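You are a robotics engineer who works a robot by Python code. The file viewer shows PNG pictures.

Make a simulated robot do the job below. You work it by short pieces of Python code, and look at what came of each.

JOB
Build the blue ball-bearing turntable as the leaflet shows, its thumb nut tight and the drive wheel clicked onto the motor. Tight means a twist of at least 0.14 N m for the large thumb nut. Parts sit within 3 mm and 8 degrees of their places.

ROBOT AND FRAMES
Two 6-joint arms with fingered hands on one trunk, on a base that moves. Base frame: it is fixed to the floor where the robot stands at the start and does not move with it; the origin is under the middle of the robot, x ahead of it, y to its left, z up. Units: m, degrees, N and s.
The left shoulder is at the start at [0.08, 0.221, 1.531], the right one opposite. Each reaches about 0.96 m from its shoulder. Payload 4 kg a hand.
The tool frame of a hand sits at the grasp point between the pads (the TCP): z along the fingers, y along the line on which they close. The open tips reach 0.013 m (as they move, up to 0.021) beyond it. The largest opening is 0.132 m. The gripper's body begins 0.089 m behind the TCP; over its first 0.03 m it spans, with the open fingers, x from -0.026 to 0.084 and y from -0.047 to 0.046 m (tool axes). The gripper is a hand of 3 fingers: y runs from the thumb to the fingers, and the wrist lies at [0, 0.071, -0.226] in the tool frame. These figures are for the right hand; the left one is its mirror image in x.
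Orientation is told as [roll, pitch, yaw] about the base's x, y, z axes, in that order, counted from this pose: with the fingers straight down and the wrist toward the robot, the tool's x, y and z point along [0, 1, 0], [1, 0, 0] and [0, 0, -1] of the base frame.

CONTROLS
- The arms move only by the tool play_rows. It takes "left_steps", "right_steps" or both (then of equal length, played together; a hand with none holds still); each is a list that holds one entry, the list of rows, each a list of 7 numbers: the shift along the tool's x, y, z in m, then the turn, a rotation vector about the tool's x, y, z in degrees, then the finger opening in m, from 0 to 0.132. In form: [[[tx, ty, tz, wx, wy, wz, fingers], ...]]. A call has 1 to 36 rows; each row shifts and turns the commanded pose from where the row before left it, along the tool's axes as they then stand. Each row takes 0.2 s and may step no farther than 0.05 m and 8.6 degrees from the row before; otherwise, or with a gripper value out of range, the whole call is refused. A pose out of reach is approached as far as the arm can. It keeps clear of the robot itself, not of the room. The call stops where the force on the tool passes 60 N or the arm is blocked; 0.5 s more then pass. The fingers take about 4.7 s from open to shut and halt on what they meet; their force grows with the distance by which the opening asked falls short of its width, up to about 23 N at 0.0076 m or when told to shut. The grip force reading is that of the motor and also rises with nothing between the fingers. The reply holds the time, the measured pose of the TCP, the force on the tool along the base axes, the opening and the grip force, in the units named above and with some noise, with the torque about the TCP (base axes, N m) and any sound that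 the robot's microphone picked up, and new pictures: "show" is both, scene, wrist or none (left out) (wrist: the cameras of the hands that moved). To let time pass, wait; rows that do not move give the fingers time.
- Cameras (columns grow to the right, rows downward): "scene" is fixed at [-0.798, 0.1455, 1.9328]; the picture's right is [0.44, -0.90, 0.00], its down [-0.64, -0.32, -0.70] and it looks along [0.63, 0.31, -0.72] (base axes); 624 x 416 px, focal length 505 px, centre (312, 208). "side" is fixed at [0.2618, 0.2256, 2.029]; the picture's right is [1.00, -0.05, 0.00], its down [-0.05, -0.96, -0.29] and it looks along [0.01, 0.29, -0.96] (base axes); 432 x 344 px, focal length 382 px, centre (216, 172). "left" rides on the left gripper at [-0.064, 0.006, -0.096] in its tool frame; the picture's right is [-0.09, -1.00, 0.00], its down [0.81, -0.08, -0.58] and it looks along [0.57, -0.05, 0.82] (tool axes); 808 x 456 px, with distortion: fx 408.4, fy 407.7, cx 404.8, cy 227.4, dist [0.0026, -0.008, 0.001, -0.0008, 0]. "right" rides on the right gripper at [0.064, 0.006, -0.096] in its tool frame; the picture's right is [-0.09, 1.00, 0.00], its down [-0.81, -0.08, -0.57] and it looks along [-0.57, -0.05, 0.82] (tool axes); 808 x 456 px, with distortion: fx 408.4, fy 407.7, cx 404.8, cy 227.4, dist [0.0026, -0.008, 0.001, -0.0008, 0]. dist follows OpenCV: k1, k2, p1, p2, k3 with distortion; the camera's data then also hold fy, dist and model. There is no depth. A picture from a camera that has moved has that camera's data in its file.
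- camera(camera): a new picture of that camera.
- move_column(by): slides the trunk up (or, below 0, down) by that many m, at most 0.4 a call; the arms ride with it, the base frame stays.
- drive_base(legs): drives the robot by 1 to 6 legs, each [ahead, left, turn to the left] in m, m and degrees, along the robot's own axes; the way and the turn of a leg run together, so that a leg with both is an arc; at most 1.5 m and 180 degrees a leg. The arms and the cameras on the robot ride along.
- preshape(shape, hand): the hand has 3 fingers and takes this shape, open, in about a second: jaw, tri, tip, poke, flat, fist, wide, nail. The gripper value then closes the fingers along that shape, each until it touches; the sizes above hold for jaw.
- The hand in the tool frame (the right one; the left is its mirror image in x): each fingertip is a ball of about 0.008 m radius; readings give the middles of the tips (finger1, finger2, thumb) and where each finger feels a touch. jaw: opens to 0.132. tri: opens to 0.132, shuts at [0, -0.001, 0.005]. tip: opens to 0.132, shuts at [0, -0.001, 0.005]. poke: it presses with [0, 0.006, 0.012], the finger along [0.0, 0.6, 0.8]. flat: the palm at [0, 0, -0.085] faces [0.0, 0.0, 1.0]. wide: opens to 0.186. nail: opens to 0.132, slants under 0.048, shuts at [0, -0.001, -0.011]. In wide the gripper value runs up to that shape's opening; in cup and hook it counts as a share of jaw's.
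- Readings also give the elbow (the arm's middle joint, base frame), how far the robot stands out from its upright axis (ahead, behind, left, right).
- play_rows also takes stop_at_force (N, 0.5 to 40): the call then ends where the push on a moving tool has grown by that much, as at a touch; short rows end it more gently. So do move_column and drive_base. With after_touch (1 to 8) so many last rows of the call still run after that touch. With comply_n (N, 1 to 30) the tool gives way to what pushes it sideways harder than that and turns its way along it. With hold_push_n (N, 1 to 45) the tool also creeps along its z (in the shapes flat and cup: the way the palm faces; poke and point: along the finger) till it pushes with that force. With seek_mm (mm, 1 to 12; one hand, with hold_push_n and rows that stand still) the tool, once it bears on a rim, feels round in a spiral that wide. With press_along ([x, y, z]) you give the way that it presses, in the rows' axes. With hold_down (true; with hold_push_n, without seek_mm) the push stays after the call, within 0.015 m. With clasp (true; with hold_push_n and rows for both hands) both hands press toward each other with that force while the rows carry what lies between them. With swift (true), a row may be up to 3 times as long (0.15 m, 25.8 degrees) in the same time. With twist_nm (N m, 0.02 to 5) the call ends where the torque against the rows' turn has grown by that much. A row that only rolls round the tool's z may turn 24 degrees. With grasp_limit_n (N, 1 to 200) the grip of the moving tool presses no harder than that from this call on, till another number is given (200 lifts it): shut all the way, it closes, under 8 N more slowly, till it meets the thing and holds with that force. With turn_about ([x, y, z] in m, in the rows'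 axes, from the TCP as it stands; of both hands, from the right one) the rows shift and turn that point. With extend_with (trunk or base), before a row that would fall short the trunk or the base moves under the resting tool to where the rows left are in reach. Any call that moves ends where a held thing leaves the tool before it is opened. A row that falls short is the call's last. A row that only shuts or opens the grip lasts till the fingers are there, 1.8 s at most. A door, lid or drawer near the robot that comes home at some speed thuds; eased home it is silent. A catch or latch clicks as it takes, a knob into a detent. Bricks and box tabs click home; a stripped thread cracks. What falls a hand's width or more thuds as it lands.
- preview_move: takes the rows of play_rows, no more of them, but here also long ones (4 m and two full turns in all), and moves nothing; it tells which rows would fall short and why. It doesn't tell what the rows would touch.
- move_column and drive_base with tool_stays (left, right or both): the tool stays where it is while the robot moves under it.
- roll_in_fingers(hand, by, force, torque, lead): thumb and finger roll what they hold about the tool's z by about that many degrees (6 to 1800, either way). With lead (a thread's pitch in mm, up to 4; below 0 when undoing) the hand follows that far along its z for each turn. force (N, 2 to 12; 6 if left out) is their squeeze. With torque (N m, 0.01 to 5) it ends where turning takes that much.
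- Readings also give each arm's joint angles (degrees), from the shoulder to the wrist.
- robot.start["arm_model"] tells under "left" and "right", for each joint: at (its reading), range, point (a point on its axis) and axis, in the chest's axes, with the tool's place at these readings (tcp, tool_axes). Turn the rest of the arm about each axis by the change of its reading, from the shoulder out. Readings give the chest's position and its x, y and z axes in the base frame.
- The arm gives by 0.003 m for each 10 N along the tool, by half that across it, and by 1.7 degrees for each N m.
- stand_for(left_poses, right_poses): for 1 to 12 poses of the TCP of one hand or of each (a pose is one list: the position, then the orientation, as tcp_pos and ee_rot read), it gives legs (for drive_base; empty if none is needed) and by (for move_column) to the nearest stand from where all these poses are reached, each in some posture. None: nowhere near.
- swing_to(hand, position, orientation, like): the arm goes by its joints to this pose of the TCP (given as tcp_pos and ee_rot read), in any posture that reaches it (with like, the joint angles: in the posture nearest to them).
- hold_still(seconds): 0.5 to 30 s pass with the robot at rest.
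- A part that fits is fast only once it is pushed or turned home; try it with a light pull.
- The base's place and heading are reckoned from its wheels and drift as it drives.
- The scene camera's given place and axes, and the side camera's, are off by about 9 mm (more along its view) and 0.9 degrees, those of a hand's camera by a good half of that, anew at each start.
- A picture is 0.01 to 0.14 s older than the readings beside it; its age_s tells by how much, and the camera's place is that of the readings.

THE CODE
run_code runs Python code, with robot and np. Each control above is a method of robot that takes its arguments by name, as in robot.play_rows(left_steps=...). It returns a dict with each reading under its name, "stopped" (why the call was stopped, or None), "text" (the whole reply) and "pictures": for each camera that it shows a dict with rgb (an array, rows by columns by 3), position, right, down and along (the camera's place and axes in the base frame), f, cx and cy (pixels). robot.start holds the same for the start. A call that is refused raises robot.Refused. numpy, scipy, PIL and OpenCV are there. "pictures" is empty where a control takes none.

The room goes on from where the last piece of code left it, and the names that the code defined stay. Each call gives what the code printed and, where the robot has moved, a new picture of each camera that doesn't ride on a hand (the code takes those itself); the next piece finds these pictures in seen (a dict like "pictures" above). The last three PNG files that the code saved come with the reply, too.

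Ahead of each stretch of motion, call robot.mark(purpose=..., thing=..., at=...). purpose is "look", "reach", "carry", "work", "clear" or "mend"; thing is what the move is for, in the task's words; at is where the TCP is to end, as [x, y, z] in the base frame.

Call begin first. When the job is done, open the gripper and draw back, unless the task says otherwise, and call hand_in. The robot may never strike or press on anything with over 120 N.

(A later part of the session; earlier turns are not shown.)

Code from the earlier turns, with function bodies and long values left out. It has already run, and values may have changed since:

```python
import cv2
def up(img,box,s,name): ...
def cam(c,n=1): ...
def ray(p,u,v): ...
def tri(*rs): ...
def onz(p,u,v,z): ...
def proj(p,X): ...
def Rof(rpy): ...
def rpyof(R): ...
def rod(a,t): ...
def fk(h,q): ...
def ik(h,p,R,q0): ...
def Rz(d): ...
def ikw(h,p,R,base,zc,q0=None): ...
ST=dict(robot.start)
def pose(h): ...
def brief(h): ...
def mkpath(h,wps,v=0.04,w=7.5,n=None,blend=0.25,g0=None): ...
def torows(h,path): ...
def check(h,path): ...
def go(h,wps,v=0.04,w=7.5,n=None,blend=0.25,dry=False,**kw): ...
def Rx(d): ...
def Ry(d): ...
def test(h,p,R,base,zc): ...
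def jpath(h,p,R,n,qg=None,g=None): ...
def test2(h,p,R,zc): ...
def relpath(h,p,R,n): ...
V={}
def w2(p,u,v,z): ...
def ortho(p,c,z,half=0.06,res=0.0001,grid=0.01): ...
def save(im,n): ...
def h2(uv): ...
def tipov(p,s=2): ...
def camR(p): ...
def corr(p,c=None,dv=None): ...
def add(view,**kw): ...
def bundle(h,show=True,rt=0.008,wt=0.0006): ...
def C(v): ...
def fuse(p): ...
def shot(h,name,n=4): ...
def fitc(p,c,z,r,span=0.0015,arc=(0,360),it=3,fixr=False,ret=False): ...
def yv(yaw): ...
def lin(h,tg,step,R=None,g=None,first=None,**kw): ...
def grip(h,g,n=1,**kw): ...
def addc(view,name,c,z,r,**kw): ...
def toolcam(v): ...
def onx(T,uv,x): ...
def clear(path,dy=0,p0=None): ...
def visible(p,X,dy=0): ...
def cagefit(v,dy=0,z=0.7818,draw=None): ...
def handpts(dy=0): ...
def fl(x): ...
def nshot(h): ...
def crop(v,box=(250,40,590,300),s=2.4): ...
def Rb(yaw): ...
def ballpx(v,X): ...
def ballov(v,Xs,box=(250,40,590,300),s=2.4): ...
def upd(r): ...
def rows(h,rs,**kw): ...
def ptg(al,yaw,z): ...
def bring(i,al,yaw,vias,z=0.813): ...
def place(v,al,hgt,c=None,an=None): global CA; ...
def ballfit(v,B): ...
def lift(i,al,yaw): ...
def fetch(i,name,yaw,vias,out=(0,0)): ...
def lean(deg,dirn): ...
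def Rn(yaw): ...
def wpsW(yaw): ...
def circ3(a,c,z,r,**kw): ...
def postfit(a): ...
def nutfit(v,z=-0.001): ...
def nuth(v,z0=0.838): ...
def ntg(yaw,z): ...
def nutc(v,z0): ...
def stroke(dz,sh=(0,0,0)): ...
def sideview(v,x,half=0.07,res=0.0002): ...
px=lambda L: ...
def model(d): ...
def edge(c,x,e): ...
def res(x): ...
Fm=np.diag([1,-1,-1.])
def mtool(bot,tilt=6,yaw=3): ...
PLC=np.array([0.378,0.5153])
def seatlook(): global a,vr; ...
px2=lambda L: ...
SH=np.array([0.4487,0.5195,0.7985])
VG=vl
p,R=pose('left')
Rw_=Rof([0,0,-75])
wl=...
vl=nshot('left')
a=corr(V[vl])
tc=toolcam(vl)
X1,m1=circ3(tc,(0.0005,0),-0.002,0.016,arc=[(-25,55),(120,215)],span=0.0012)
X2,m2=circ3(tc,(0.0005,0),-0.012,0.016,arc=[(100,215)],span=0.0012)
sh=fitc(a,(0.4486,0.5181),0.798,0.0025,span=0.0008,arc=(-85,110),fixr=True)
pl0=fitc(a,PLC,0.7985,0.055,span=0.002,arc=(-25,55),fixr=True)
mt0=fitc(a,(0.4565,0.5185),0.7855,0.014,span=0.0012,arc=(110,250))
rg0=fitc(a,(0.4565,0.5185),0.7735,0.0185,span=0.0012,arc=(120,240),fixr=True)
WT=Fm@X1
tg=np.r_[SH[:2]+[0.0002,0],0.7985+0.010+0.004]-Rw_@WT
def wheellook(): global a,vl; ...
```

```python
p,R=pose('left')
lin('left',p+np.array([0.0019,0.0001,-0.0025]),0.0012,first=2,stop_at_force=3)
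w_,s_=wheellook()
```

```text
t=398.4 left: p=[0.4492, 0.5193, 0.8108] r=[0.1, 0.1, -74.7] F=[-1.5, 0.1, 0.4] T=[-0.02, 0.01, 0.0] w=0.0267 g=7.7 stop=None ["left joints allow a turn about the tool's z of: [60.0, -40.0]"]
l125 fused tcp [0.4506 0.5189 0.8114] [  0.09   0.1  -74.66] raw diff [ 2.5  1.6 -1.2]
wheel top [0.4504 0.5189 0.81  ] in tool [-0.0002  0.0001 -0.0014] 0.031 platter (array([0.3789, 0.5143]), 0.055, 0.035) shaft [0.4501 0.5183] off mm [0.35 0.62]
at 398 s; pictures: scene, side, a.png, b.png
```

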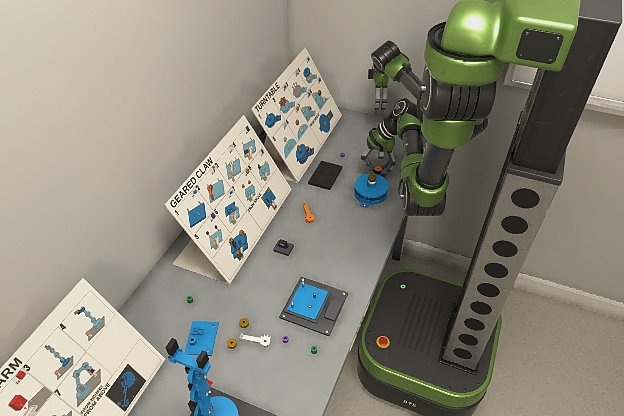

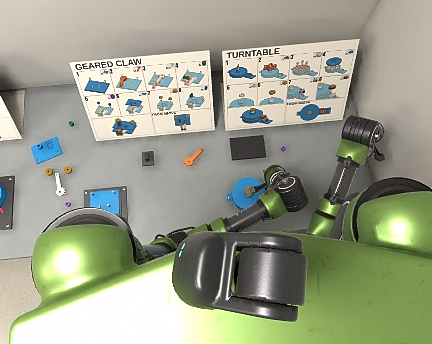

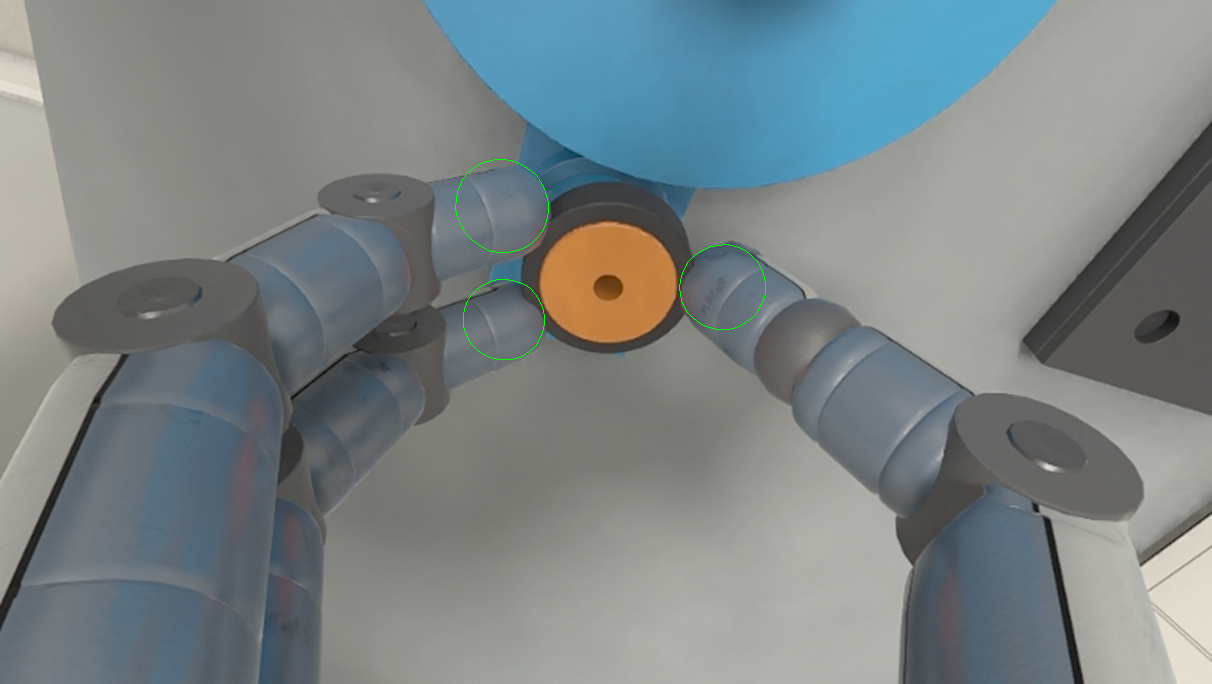

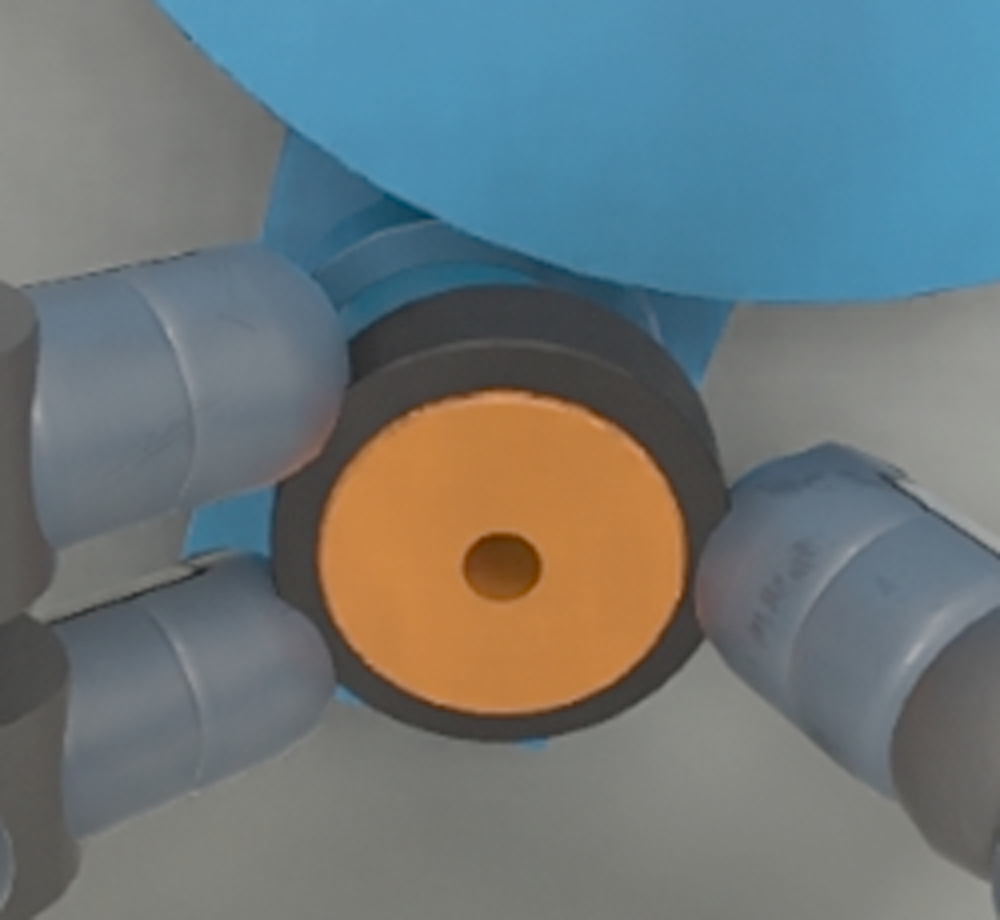

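```python
robot.mark(purpose='work',thing='drive wheel',at=[0.45,0.5185,0.80])
p,R=pose('left')
lin('left',p+np.array([0.0,-0.0004,-0.012]),0.001,first=1,stop_at_force=3.5)
w_,s_=wheellook();print(ST['left_fingertips'],ST.get('left_touch'))
```

```text
t=401.6 left: p=[0.4511, 0.5184, 0.8032] r=[0.1, 0.0, -74.7] F=[-0.4, -1.9, 0.9] T=[-0.07, -0.03, -0.05] w=0.0261 g=8.2 stop=stopped in row 13 (left hand): the force on the tool changed by as much as was asked; the commanded pose now lies on the row's line, as far along as the tool got ["left joints allow a turn about the tool's z of: [60.0, -40.0]", 'heard: snap', "stopped in row 13 (left hand): the force on the tool changed by as much as was asked; the commanded pose now lies on the row's line, as far along as the tool got"]
l126 fused tcp [0.4506 0.5186 0.8032] [  0.07   0.07 -74.77] raw diff [-0.9 -0.6 -0. ]
wheel top [0.4507 0.5179 0.8013] in tool [-0.     -0.0007 -0.0019] 0.035 platter (array([0.3794, 0.5137]), 0.055, 0.087) shaft [0.4506 0.5178] off mm [0.16 0.13]
[[-0.0119, 0.02, 0.0053], [0.0118, 0.0195, 0.0047], [-0.0003, -0.0215, 0.0044]] [[-0.0082, 0.0155, 0.0048], [0.009, 0.0138, 0.0051], [0.0003, -0.015, 0.0043]]
at 402 s; pictures: scene, side, a.png, b.png
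```

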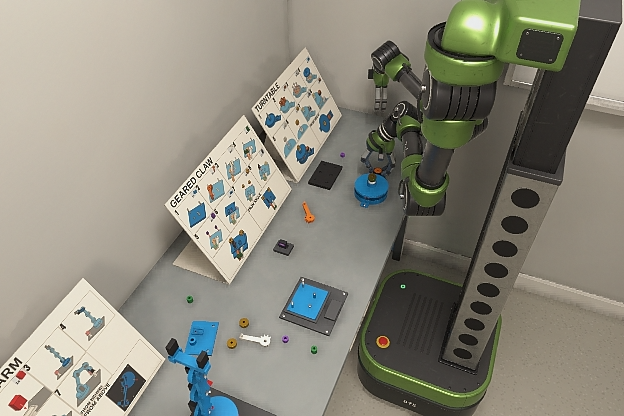

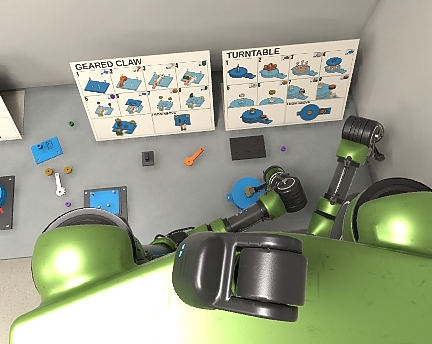

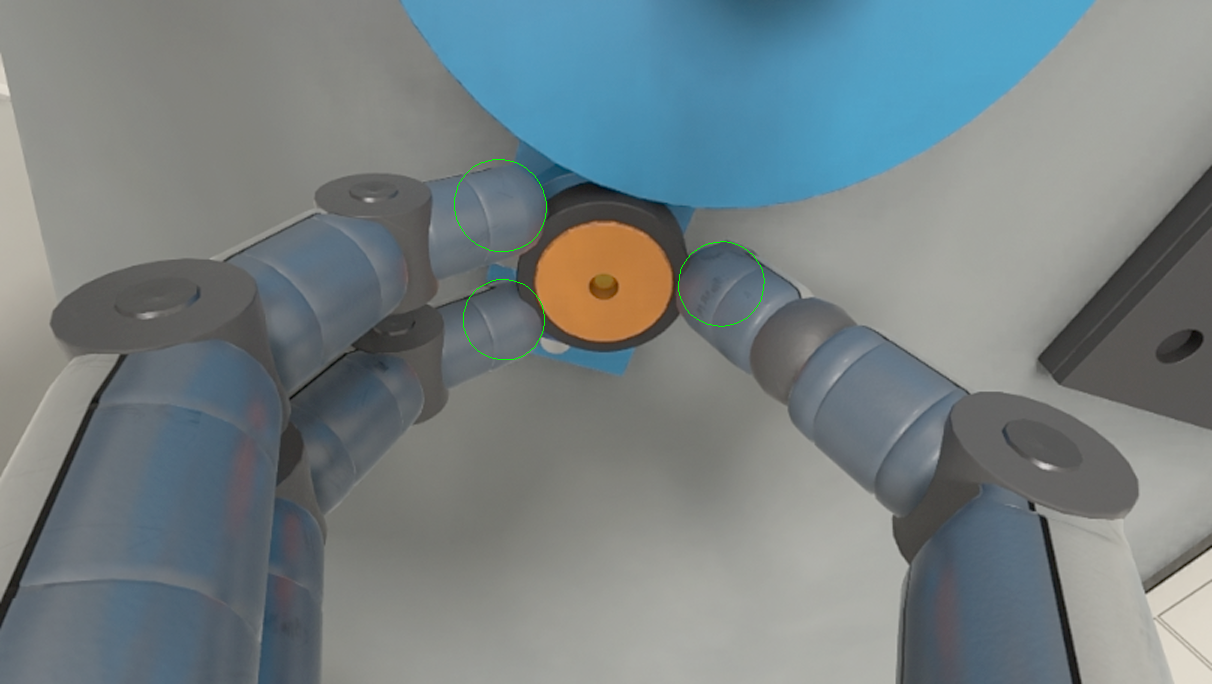

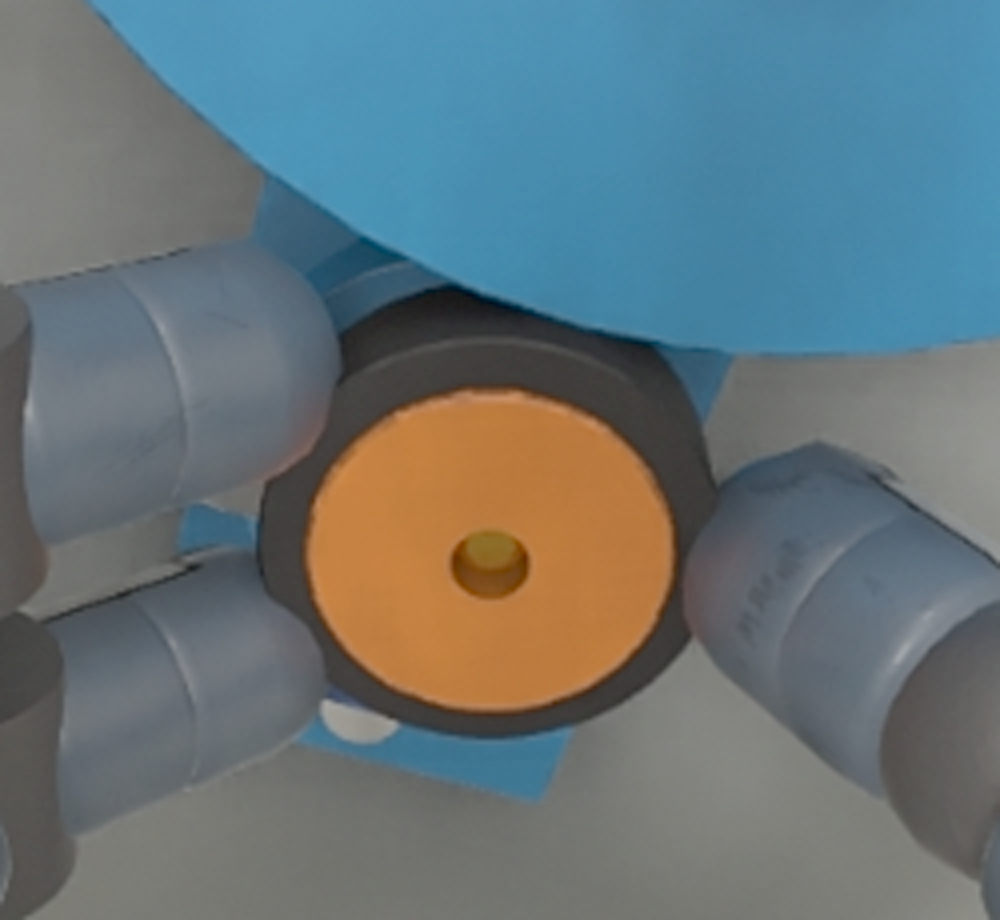

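```python
VA=vl
rows('left',[[0,0,0,0,0,0,0.0]]*7,hold_push_n=8,grasp_limit_n=12)
w_,s_=wheellook()
save(np.hstack([crop(VA,(320,100,490,260),5),crop(vl,(320,100,490,260),5)]),'a.png')
```

```text
t=403.4 left: p=[0.4494, 0.5186, 0.8005] r=[0.2, 0.1, -74.7] F=[-2.7, -2.0, 8.0] T=[-0.02, 0.01, -0.03] w=0.028 g=12.2 stop=None ["left joints allow a turn about the tool's z of: [60.0, -50.0]"]
  tips [[-0.0122, 0.0205, 0.0036], [0.0123, 0.0195, 0.0038], [-0.0006, -0.0206, 0.0033]] touch [[-0.0095, 0.015, 0.0035], [0.0092, 0.0137, 0.0036], [-0.0002, -0.0154, 0.0034]] meanF [-2.71, -2.17, 5.94]
l127 fused tcp [0.4505 0.5187 0.8001] [  0.21   0.11 -74.7 ] raw diff [2.2 0.5 0.8]
wheel top [0.4503 0.5176 0.8003] in tool [-0.0005 -0.001   0.0002] 0.043 platter (array([0.3788, 0.5134]), 0.055, 0.04) shaft [0.45   0.5174] off mm [0.34 0.16]
at 403 s; pictures: scene, side, b.png, a.png
```

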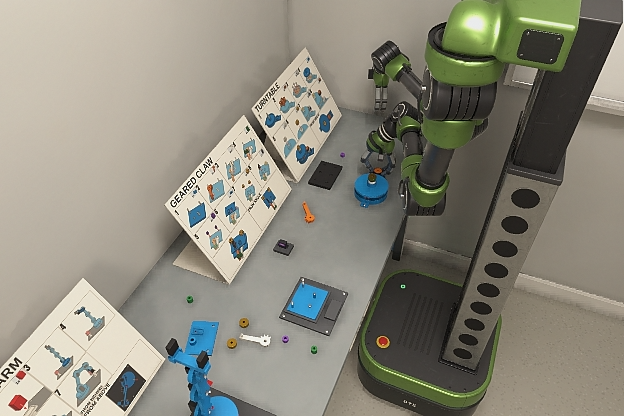

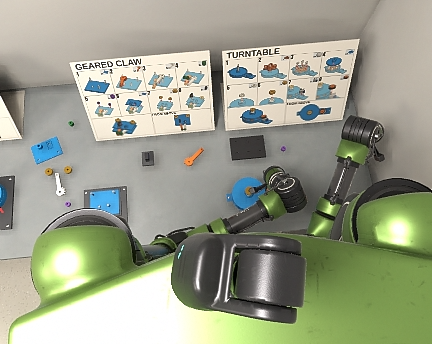

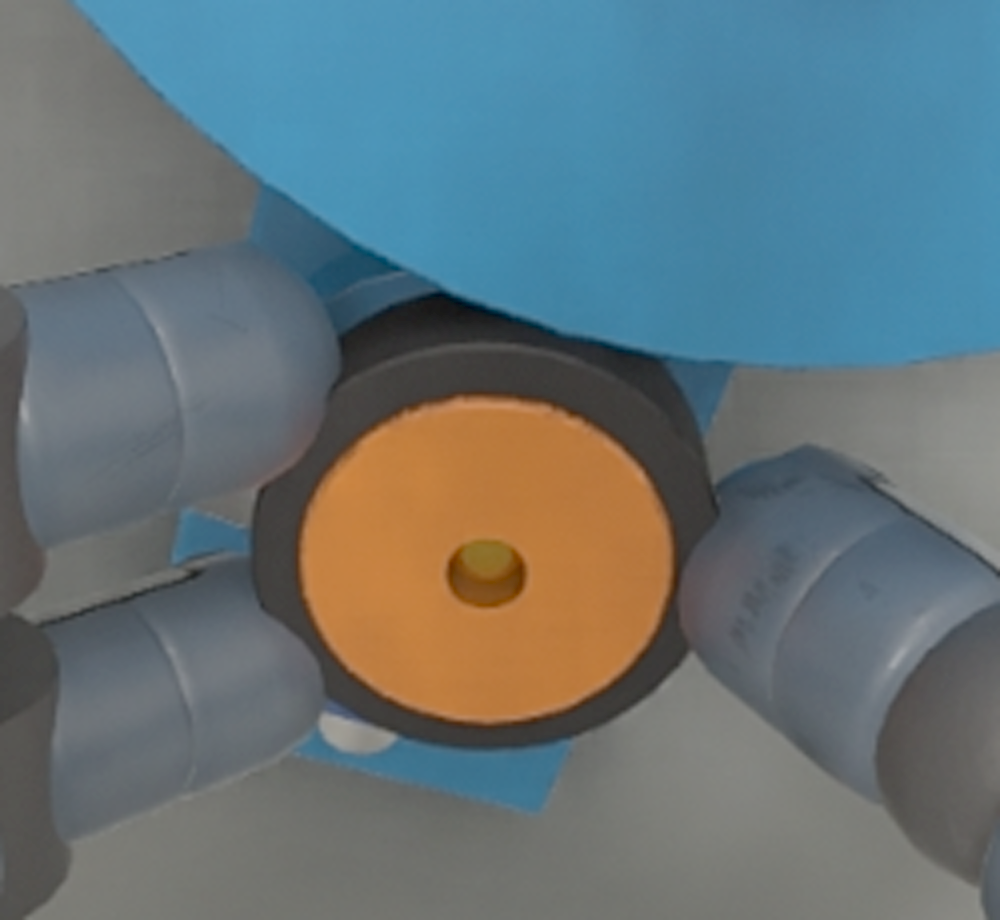

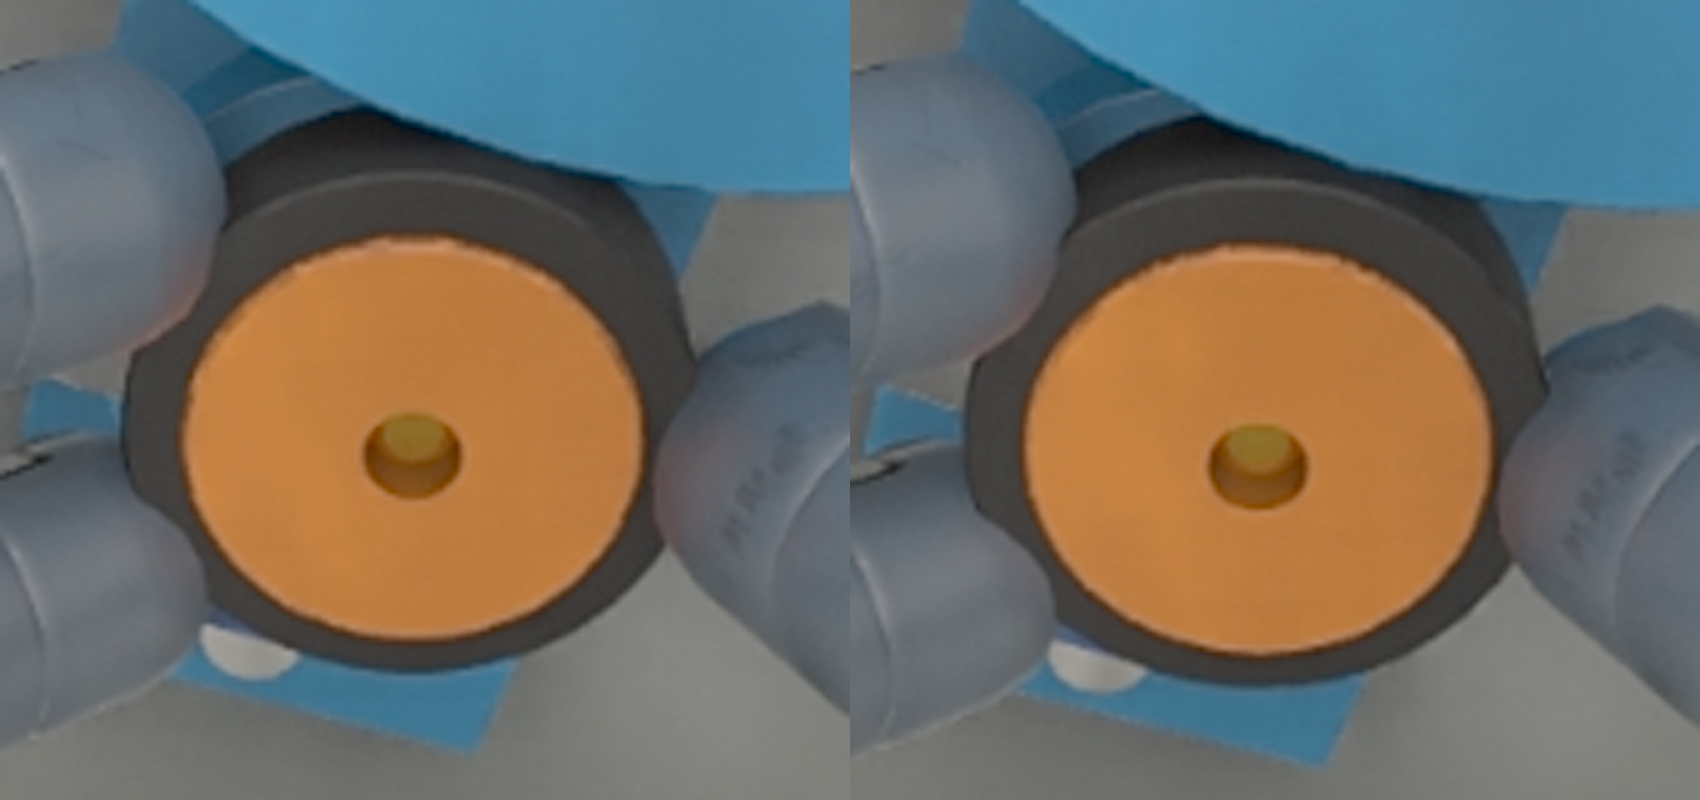

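```python
ims=[V[k]['rgb'] for k in ('r0','r10','r28','r35')]
save(np.vstack([np.hstack(ims[:2]),np.hstack(ims[2:])]),'a.png')
vr=nshot('right');save(cv2.resize(V[vr]['rgb'],None,fx=2,fy=2,interpolation=cv2.INTER_CUBIC),'b.png')
```

```text
r128 fused tcp [0.7122 0.6199 0.8802] [   0.23   -0.06 -154.55] raw diff [-1.2  0.6 -0.6]
at 403 s; pictures: a.png, b.png
```

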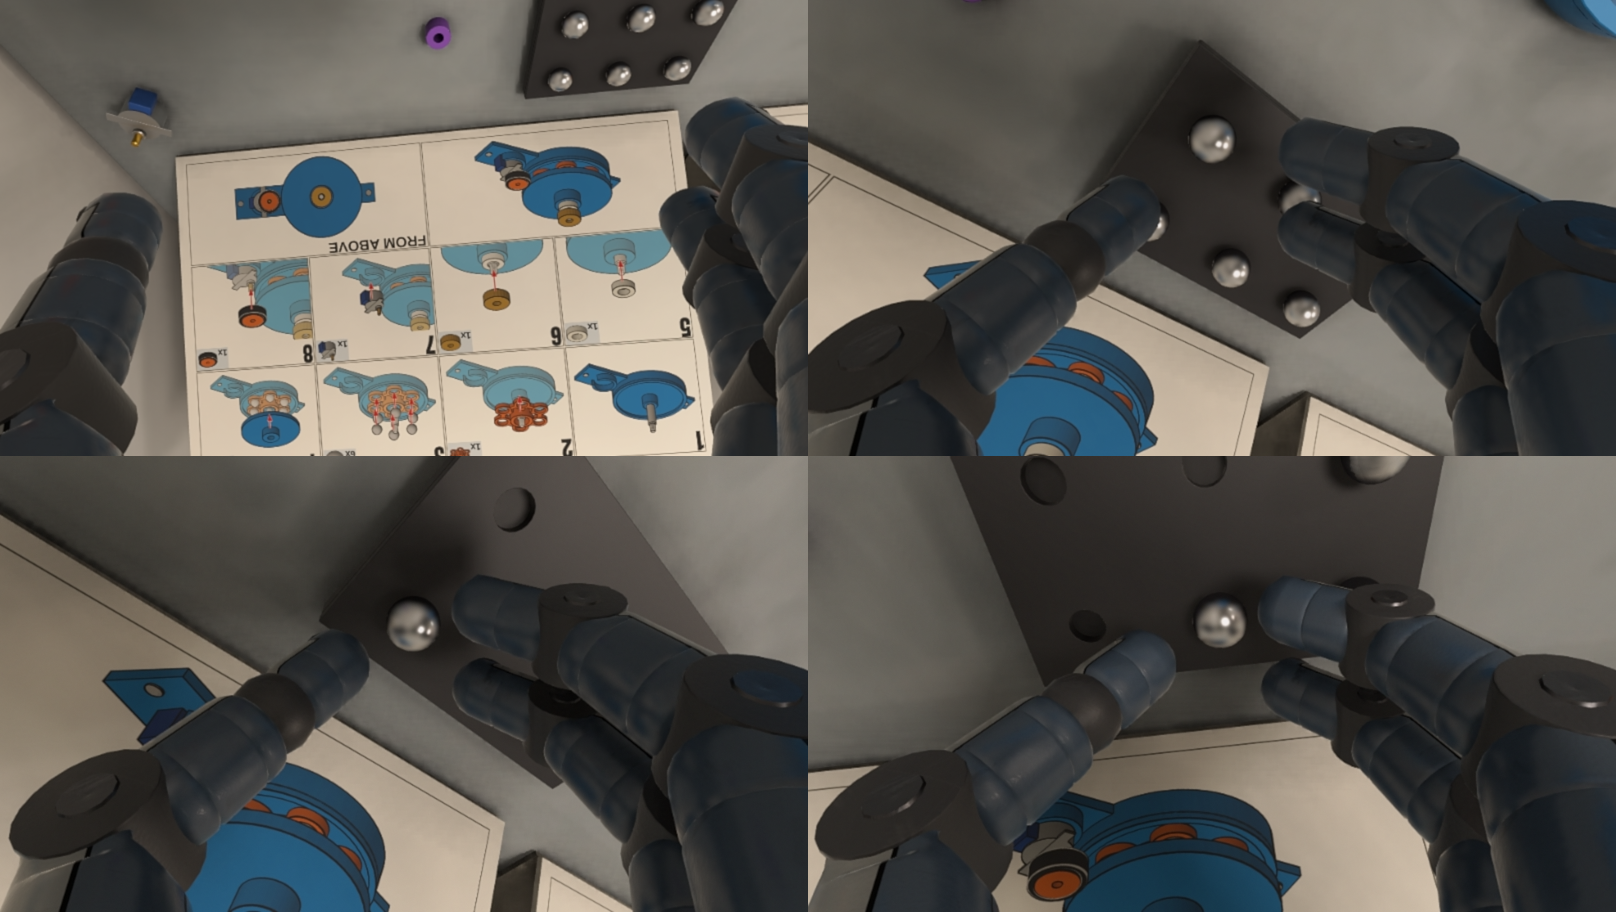

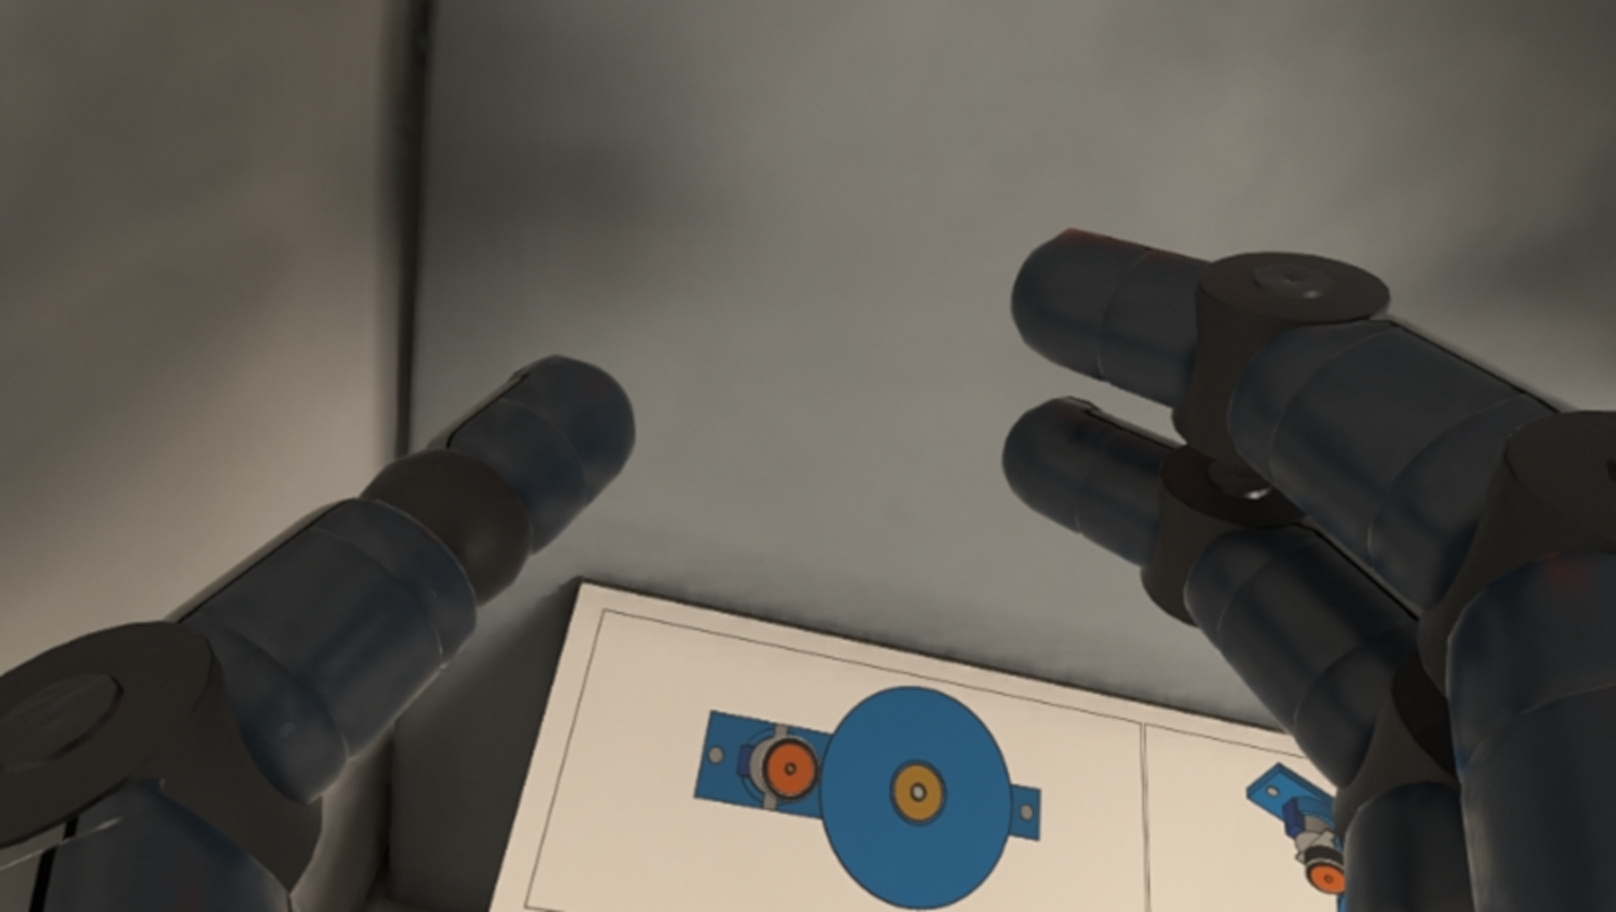

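```python
def leaf(v,u0,u1,w0,w1,res=0.0001):
    p=corr(V[v]);e1=np.array([np.cos(np.radians(3)),np.sin(np.radians(3)),0]);e2=np.cross([0,0,1],e1)*0.5+np.array([0,0,0.866]);o=np.array([0.736,0.773,0.765])
    U,W=np.meshgrid(np.arange(u0,u1,res),np.arange(w1,w0,-res));P=o+np.outer(U.ravel(),e1)+np.outer(W.ravel(),e2)
    uv=proj(p,P).astype(np.float32);im=cv2.remap(p['rgb'],uv[:,0].reshape(U.shape),uv[:,1].reshape(U.shape),cv2.INTER_CUBIC)
    return np.clip((im/255.)**.55*280,0,255).astype(np.uint8)
save(np.vstack([np.hstack([leaf(k,-0.36,-0.23,0.015,0.11,0.00016) for k in ks]) for ks in (('r35','r50'),('r36','r20'))]),'a.png')
```

```text
at 403 s; pictures: a.png
```

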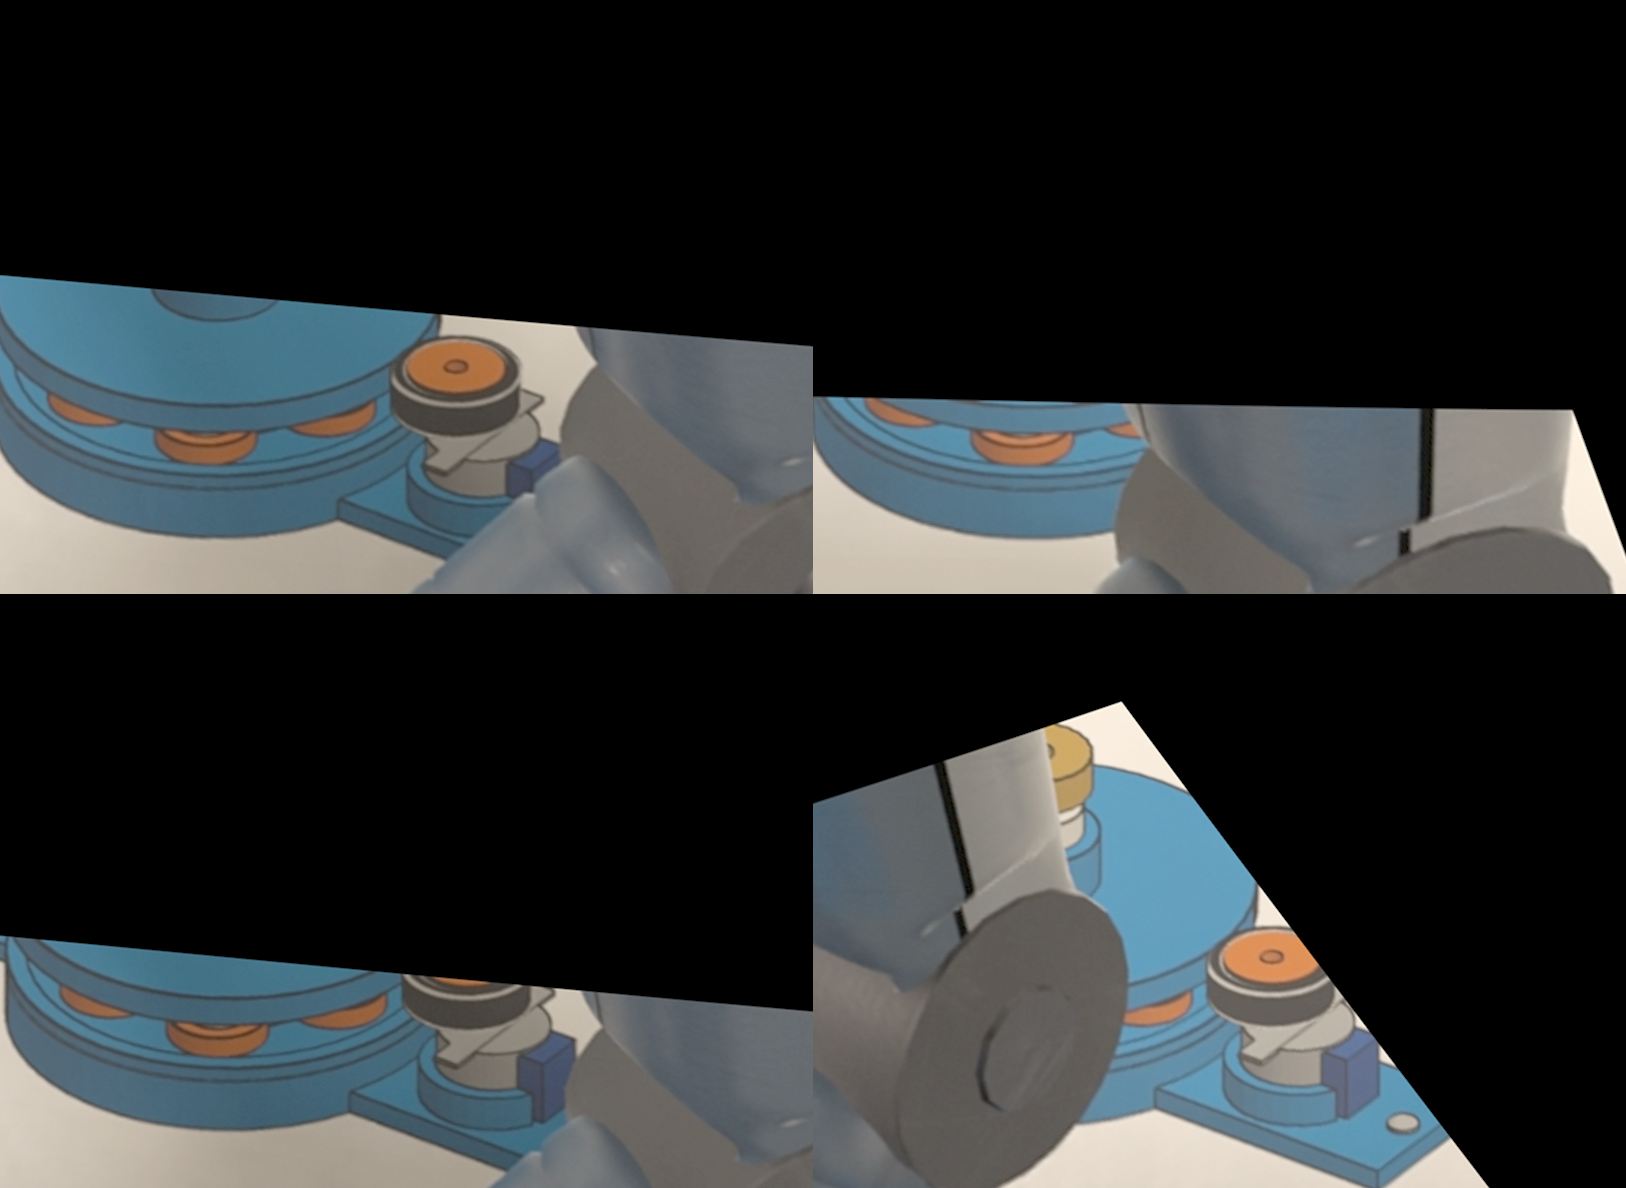

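```python
VA=vl
p,R=pose('left');d=R.T@np.array([-0.0003,-0.0004,0.0048])/4
rows('left',[[*d,0,0,0,0.0]]*4+[[0,0,0,0,0,0,0.0]]*3)
w_,s_=wheellook()
save(np.hstack([crop(VA,(320,100,490,260),5),crop(vl,(320,100,490,260),5)]),'a.png')
```

```text
t=404.8 left: p=[0.45, 0.5182, 0.8031] r=[0.1, 0.1, -74.7] F=[0.2, -0.2, -1.1] T=[0.0, 0.02, -0.02] w=0.028 g=12.1 stop=None ["left joints allow a turn about the tool's z of: [60.0, -40.0]"]
  tips [[-0.0122, 0.0205, 0.0036], [0.0123, 0.0195, 0.0038], [-0.0006, -0.0206, 0.0033]] touch [[-0.008, 0.0148, 0.0041], [0.0081, 0.0134, 0.0037], [-0.0006, -0.0151, 0.0035]] meanF [-0.75, -1.03, -0.92]
l129 fused tcp [0.4501 0.5184 0.8029] [  0.1    0.08 -74.71] raw diff [ 0.4 -0.3  0.4]
wheel top [0.451  0.5178 0.8005] in tool [ 0.0007 -0.0007 -0.0024] 0.049 platter (array([0.3781, 0.5134]), 0.055, 0.058) shaft [0.4494 0.5174] off mm [1.66 0.42]
at 405 s; pictures: scene, side, b.png, a.png
```

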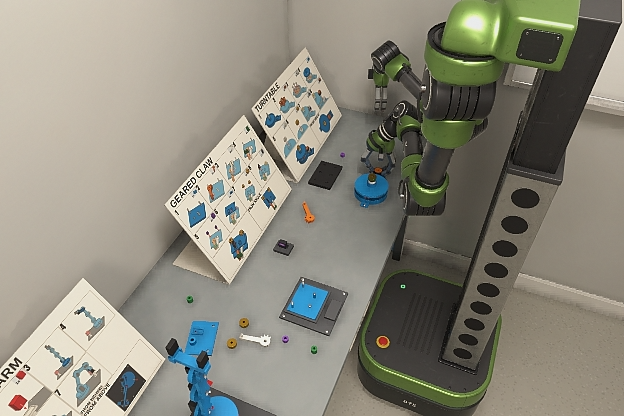

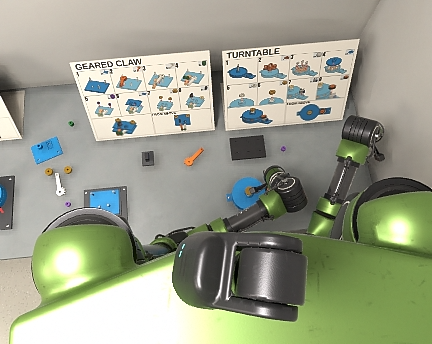

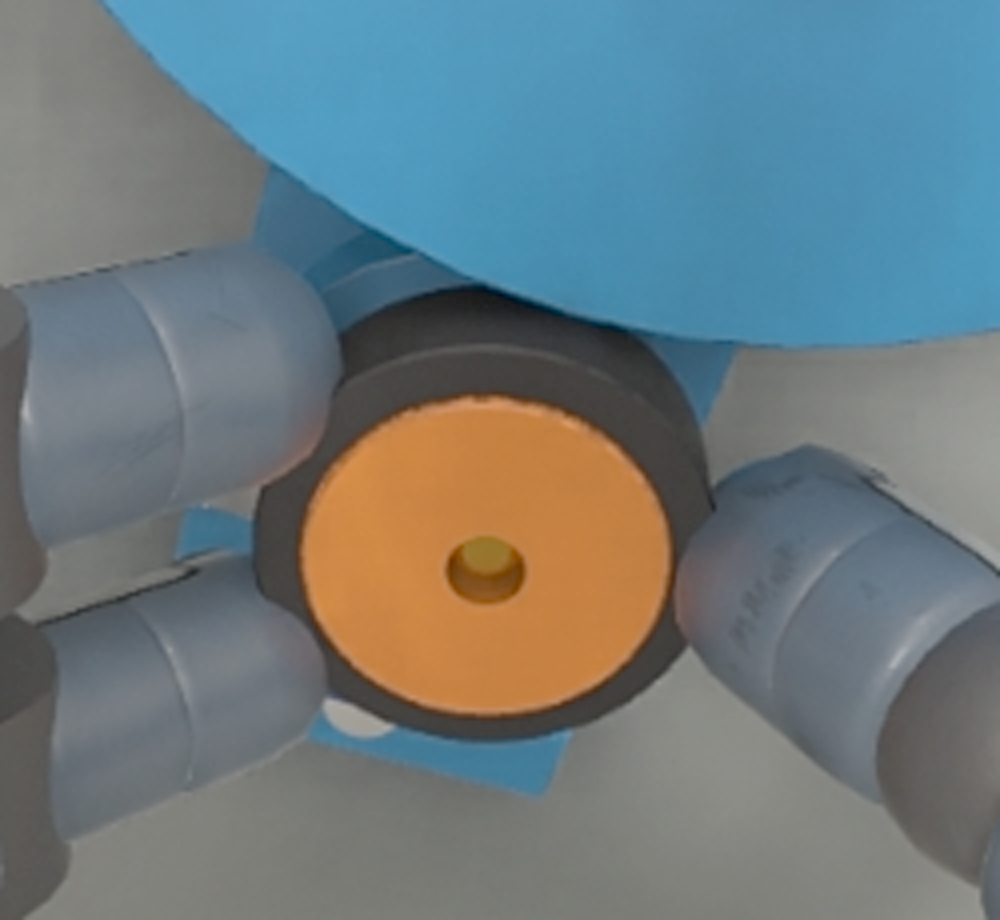

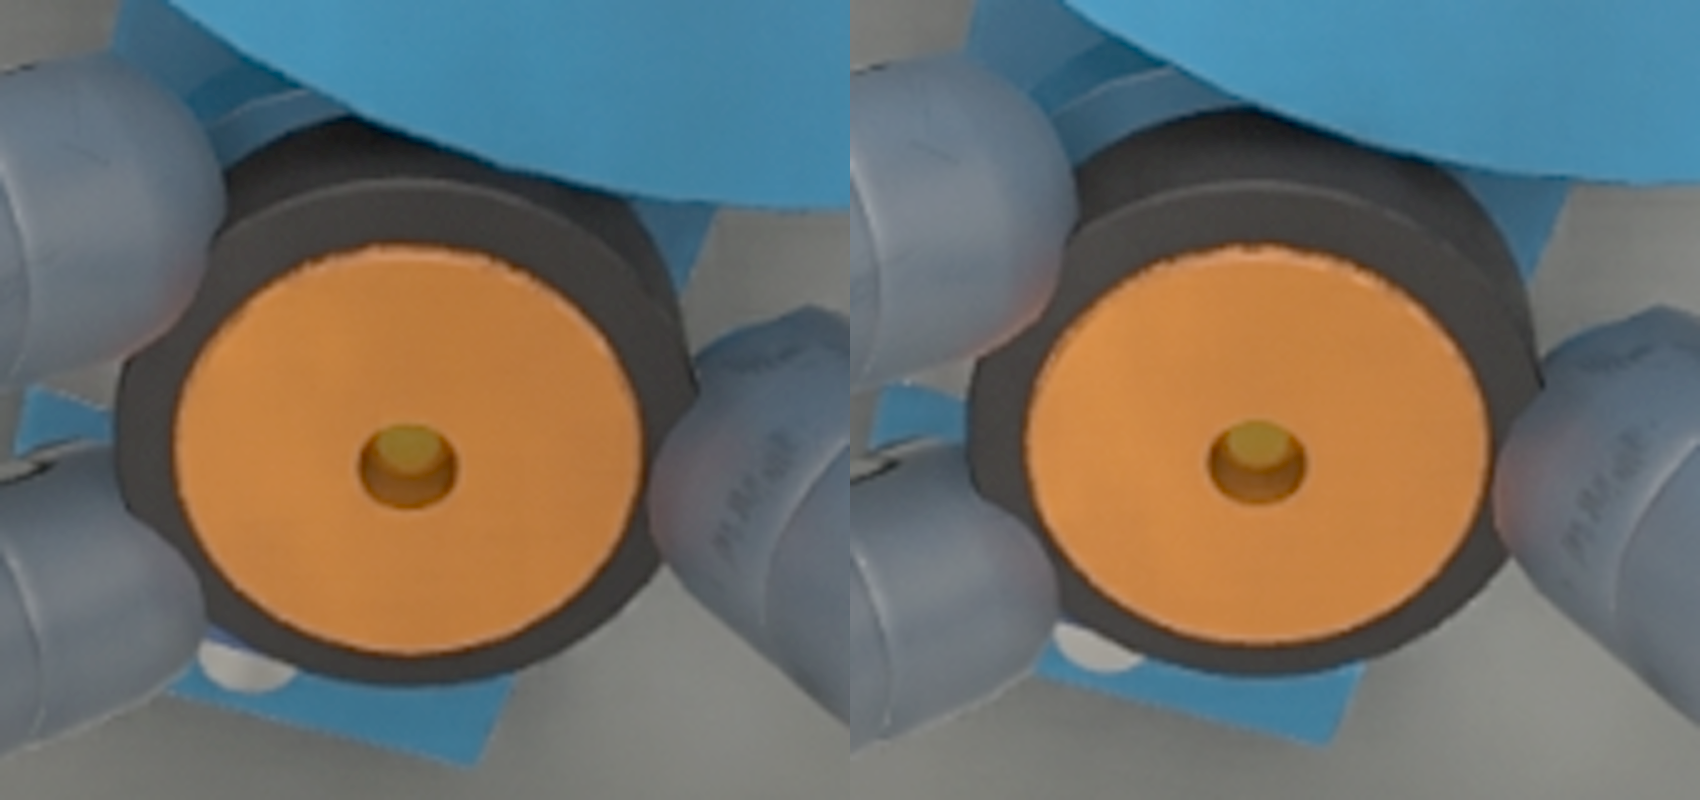

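```python
rows('left',[[0,0,0.0008,0,0,0,0.0]]*2+[[0,0,0,0,0,0,0.0]]*3,hold_push_n=4)
robot.mark(purpose='clear',thing='drive wheel',at=[0.45,0.52,0.87])
rows('left',[[0,0,0,0,0,0,0.042]])
w_,s_=wheellook()
```

```text
t=406.0 left: p=[0.4514, 0.519, 0.8009] r=[0.1, 0.0, -74.7] F=[-1.6, -2.8, 5.0] T=[-0.07, 0.0, -0.03] w=0.028 g=11.9 stop=None ["left joints allow a turn about the tool's z of: [60.0, -40.0]"]
  tips [[-0.0122, 0.0205, 0.0036], [0.0123, 0.0195, 0.0038], [-0.0006, -0.0206, 0.0033]] touch [[-0.0092, 0.0147, 0.0048], [0.0094, 0.0137, 0.0039], [-0.0004, -0.0135, 0.0033]] meanF [-2.22, -3.24, 5.11]
t=408.2 left: p=[0.4513, 0.5187, 0.8013] r=[0.1, 0.1, -74.7] F=[-0.1, -0.4, 0.0] T=[-0.02, -0.01, 0.0] w=0.042 g=0.0 stop=None ["left joints allow a turn about the tool's z of: [60.0, -40.0]"]
  tips [[-0.0126, 0.0292, 0.0053], [0.0118, 0.0293, 0.0056], [-0.0001, -0.0302, 0.004]] touch None meanF [-0.32, -0.73, 0.53]
l130 fused tcp [0.4502 0.5187 0.8016] [  0.09   0.12 -74.69] raw diff [-2.2 -0.5 -0.6]
wheel top [0.4496 0.5176 0.8015] in tool [-0.0009 -0.0009 -0.0001] 0.029 platter (array([0.3787, 0.5138]), 0.055, 0.068) shaft [0.4499 0.5178] off mm [-0.38 -0.24]
at 408 s; pictures: scene, side, a.png, b.png
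```

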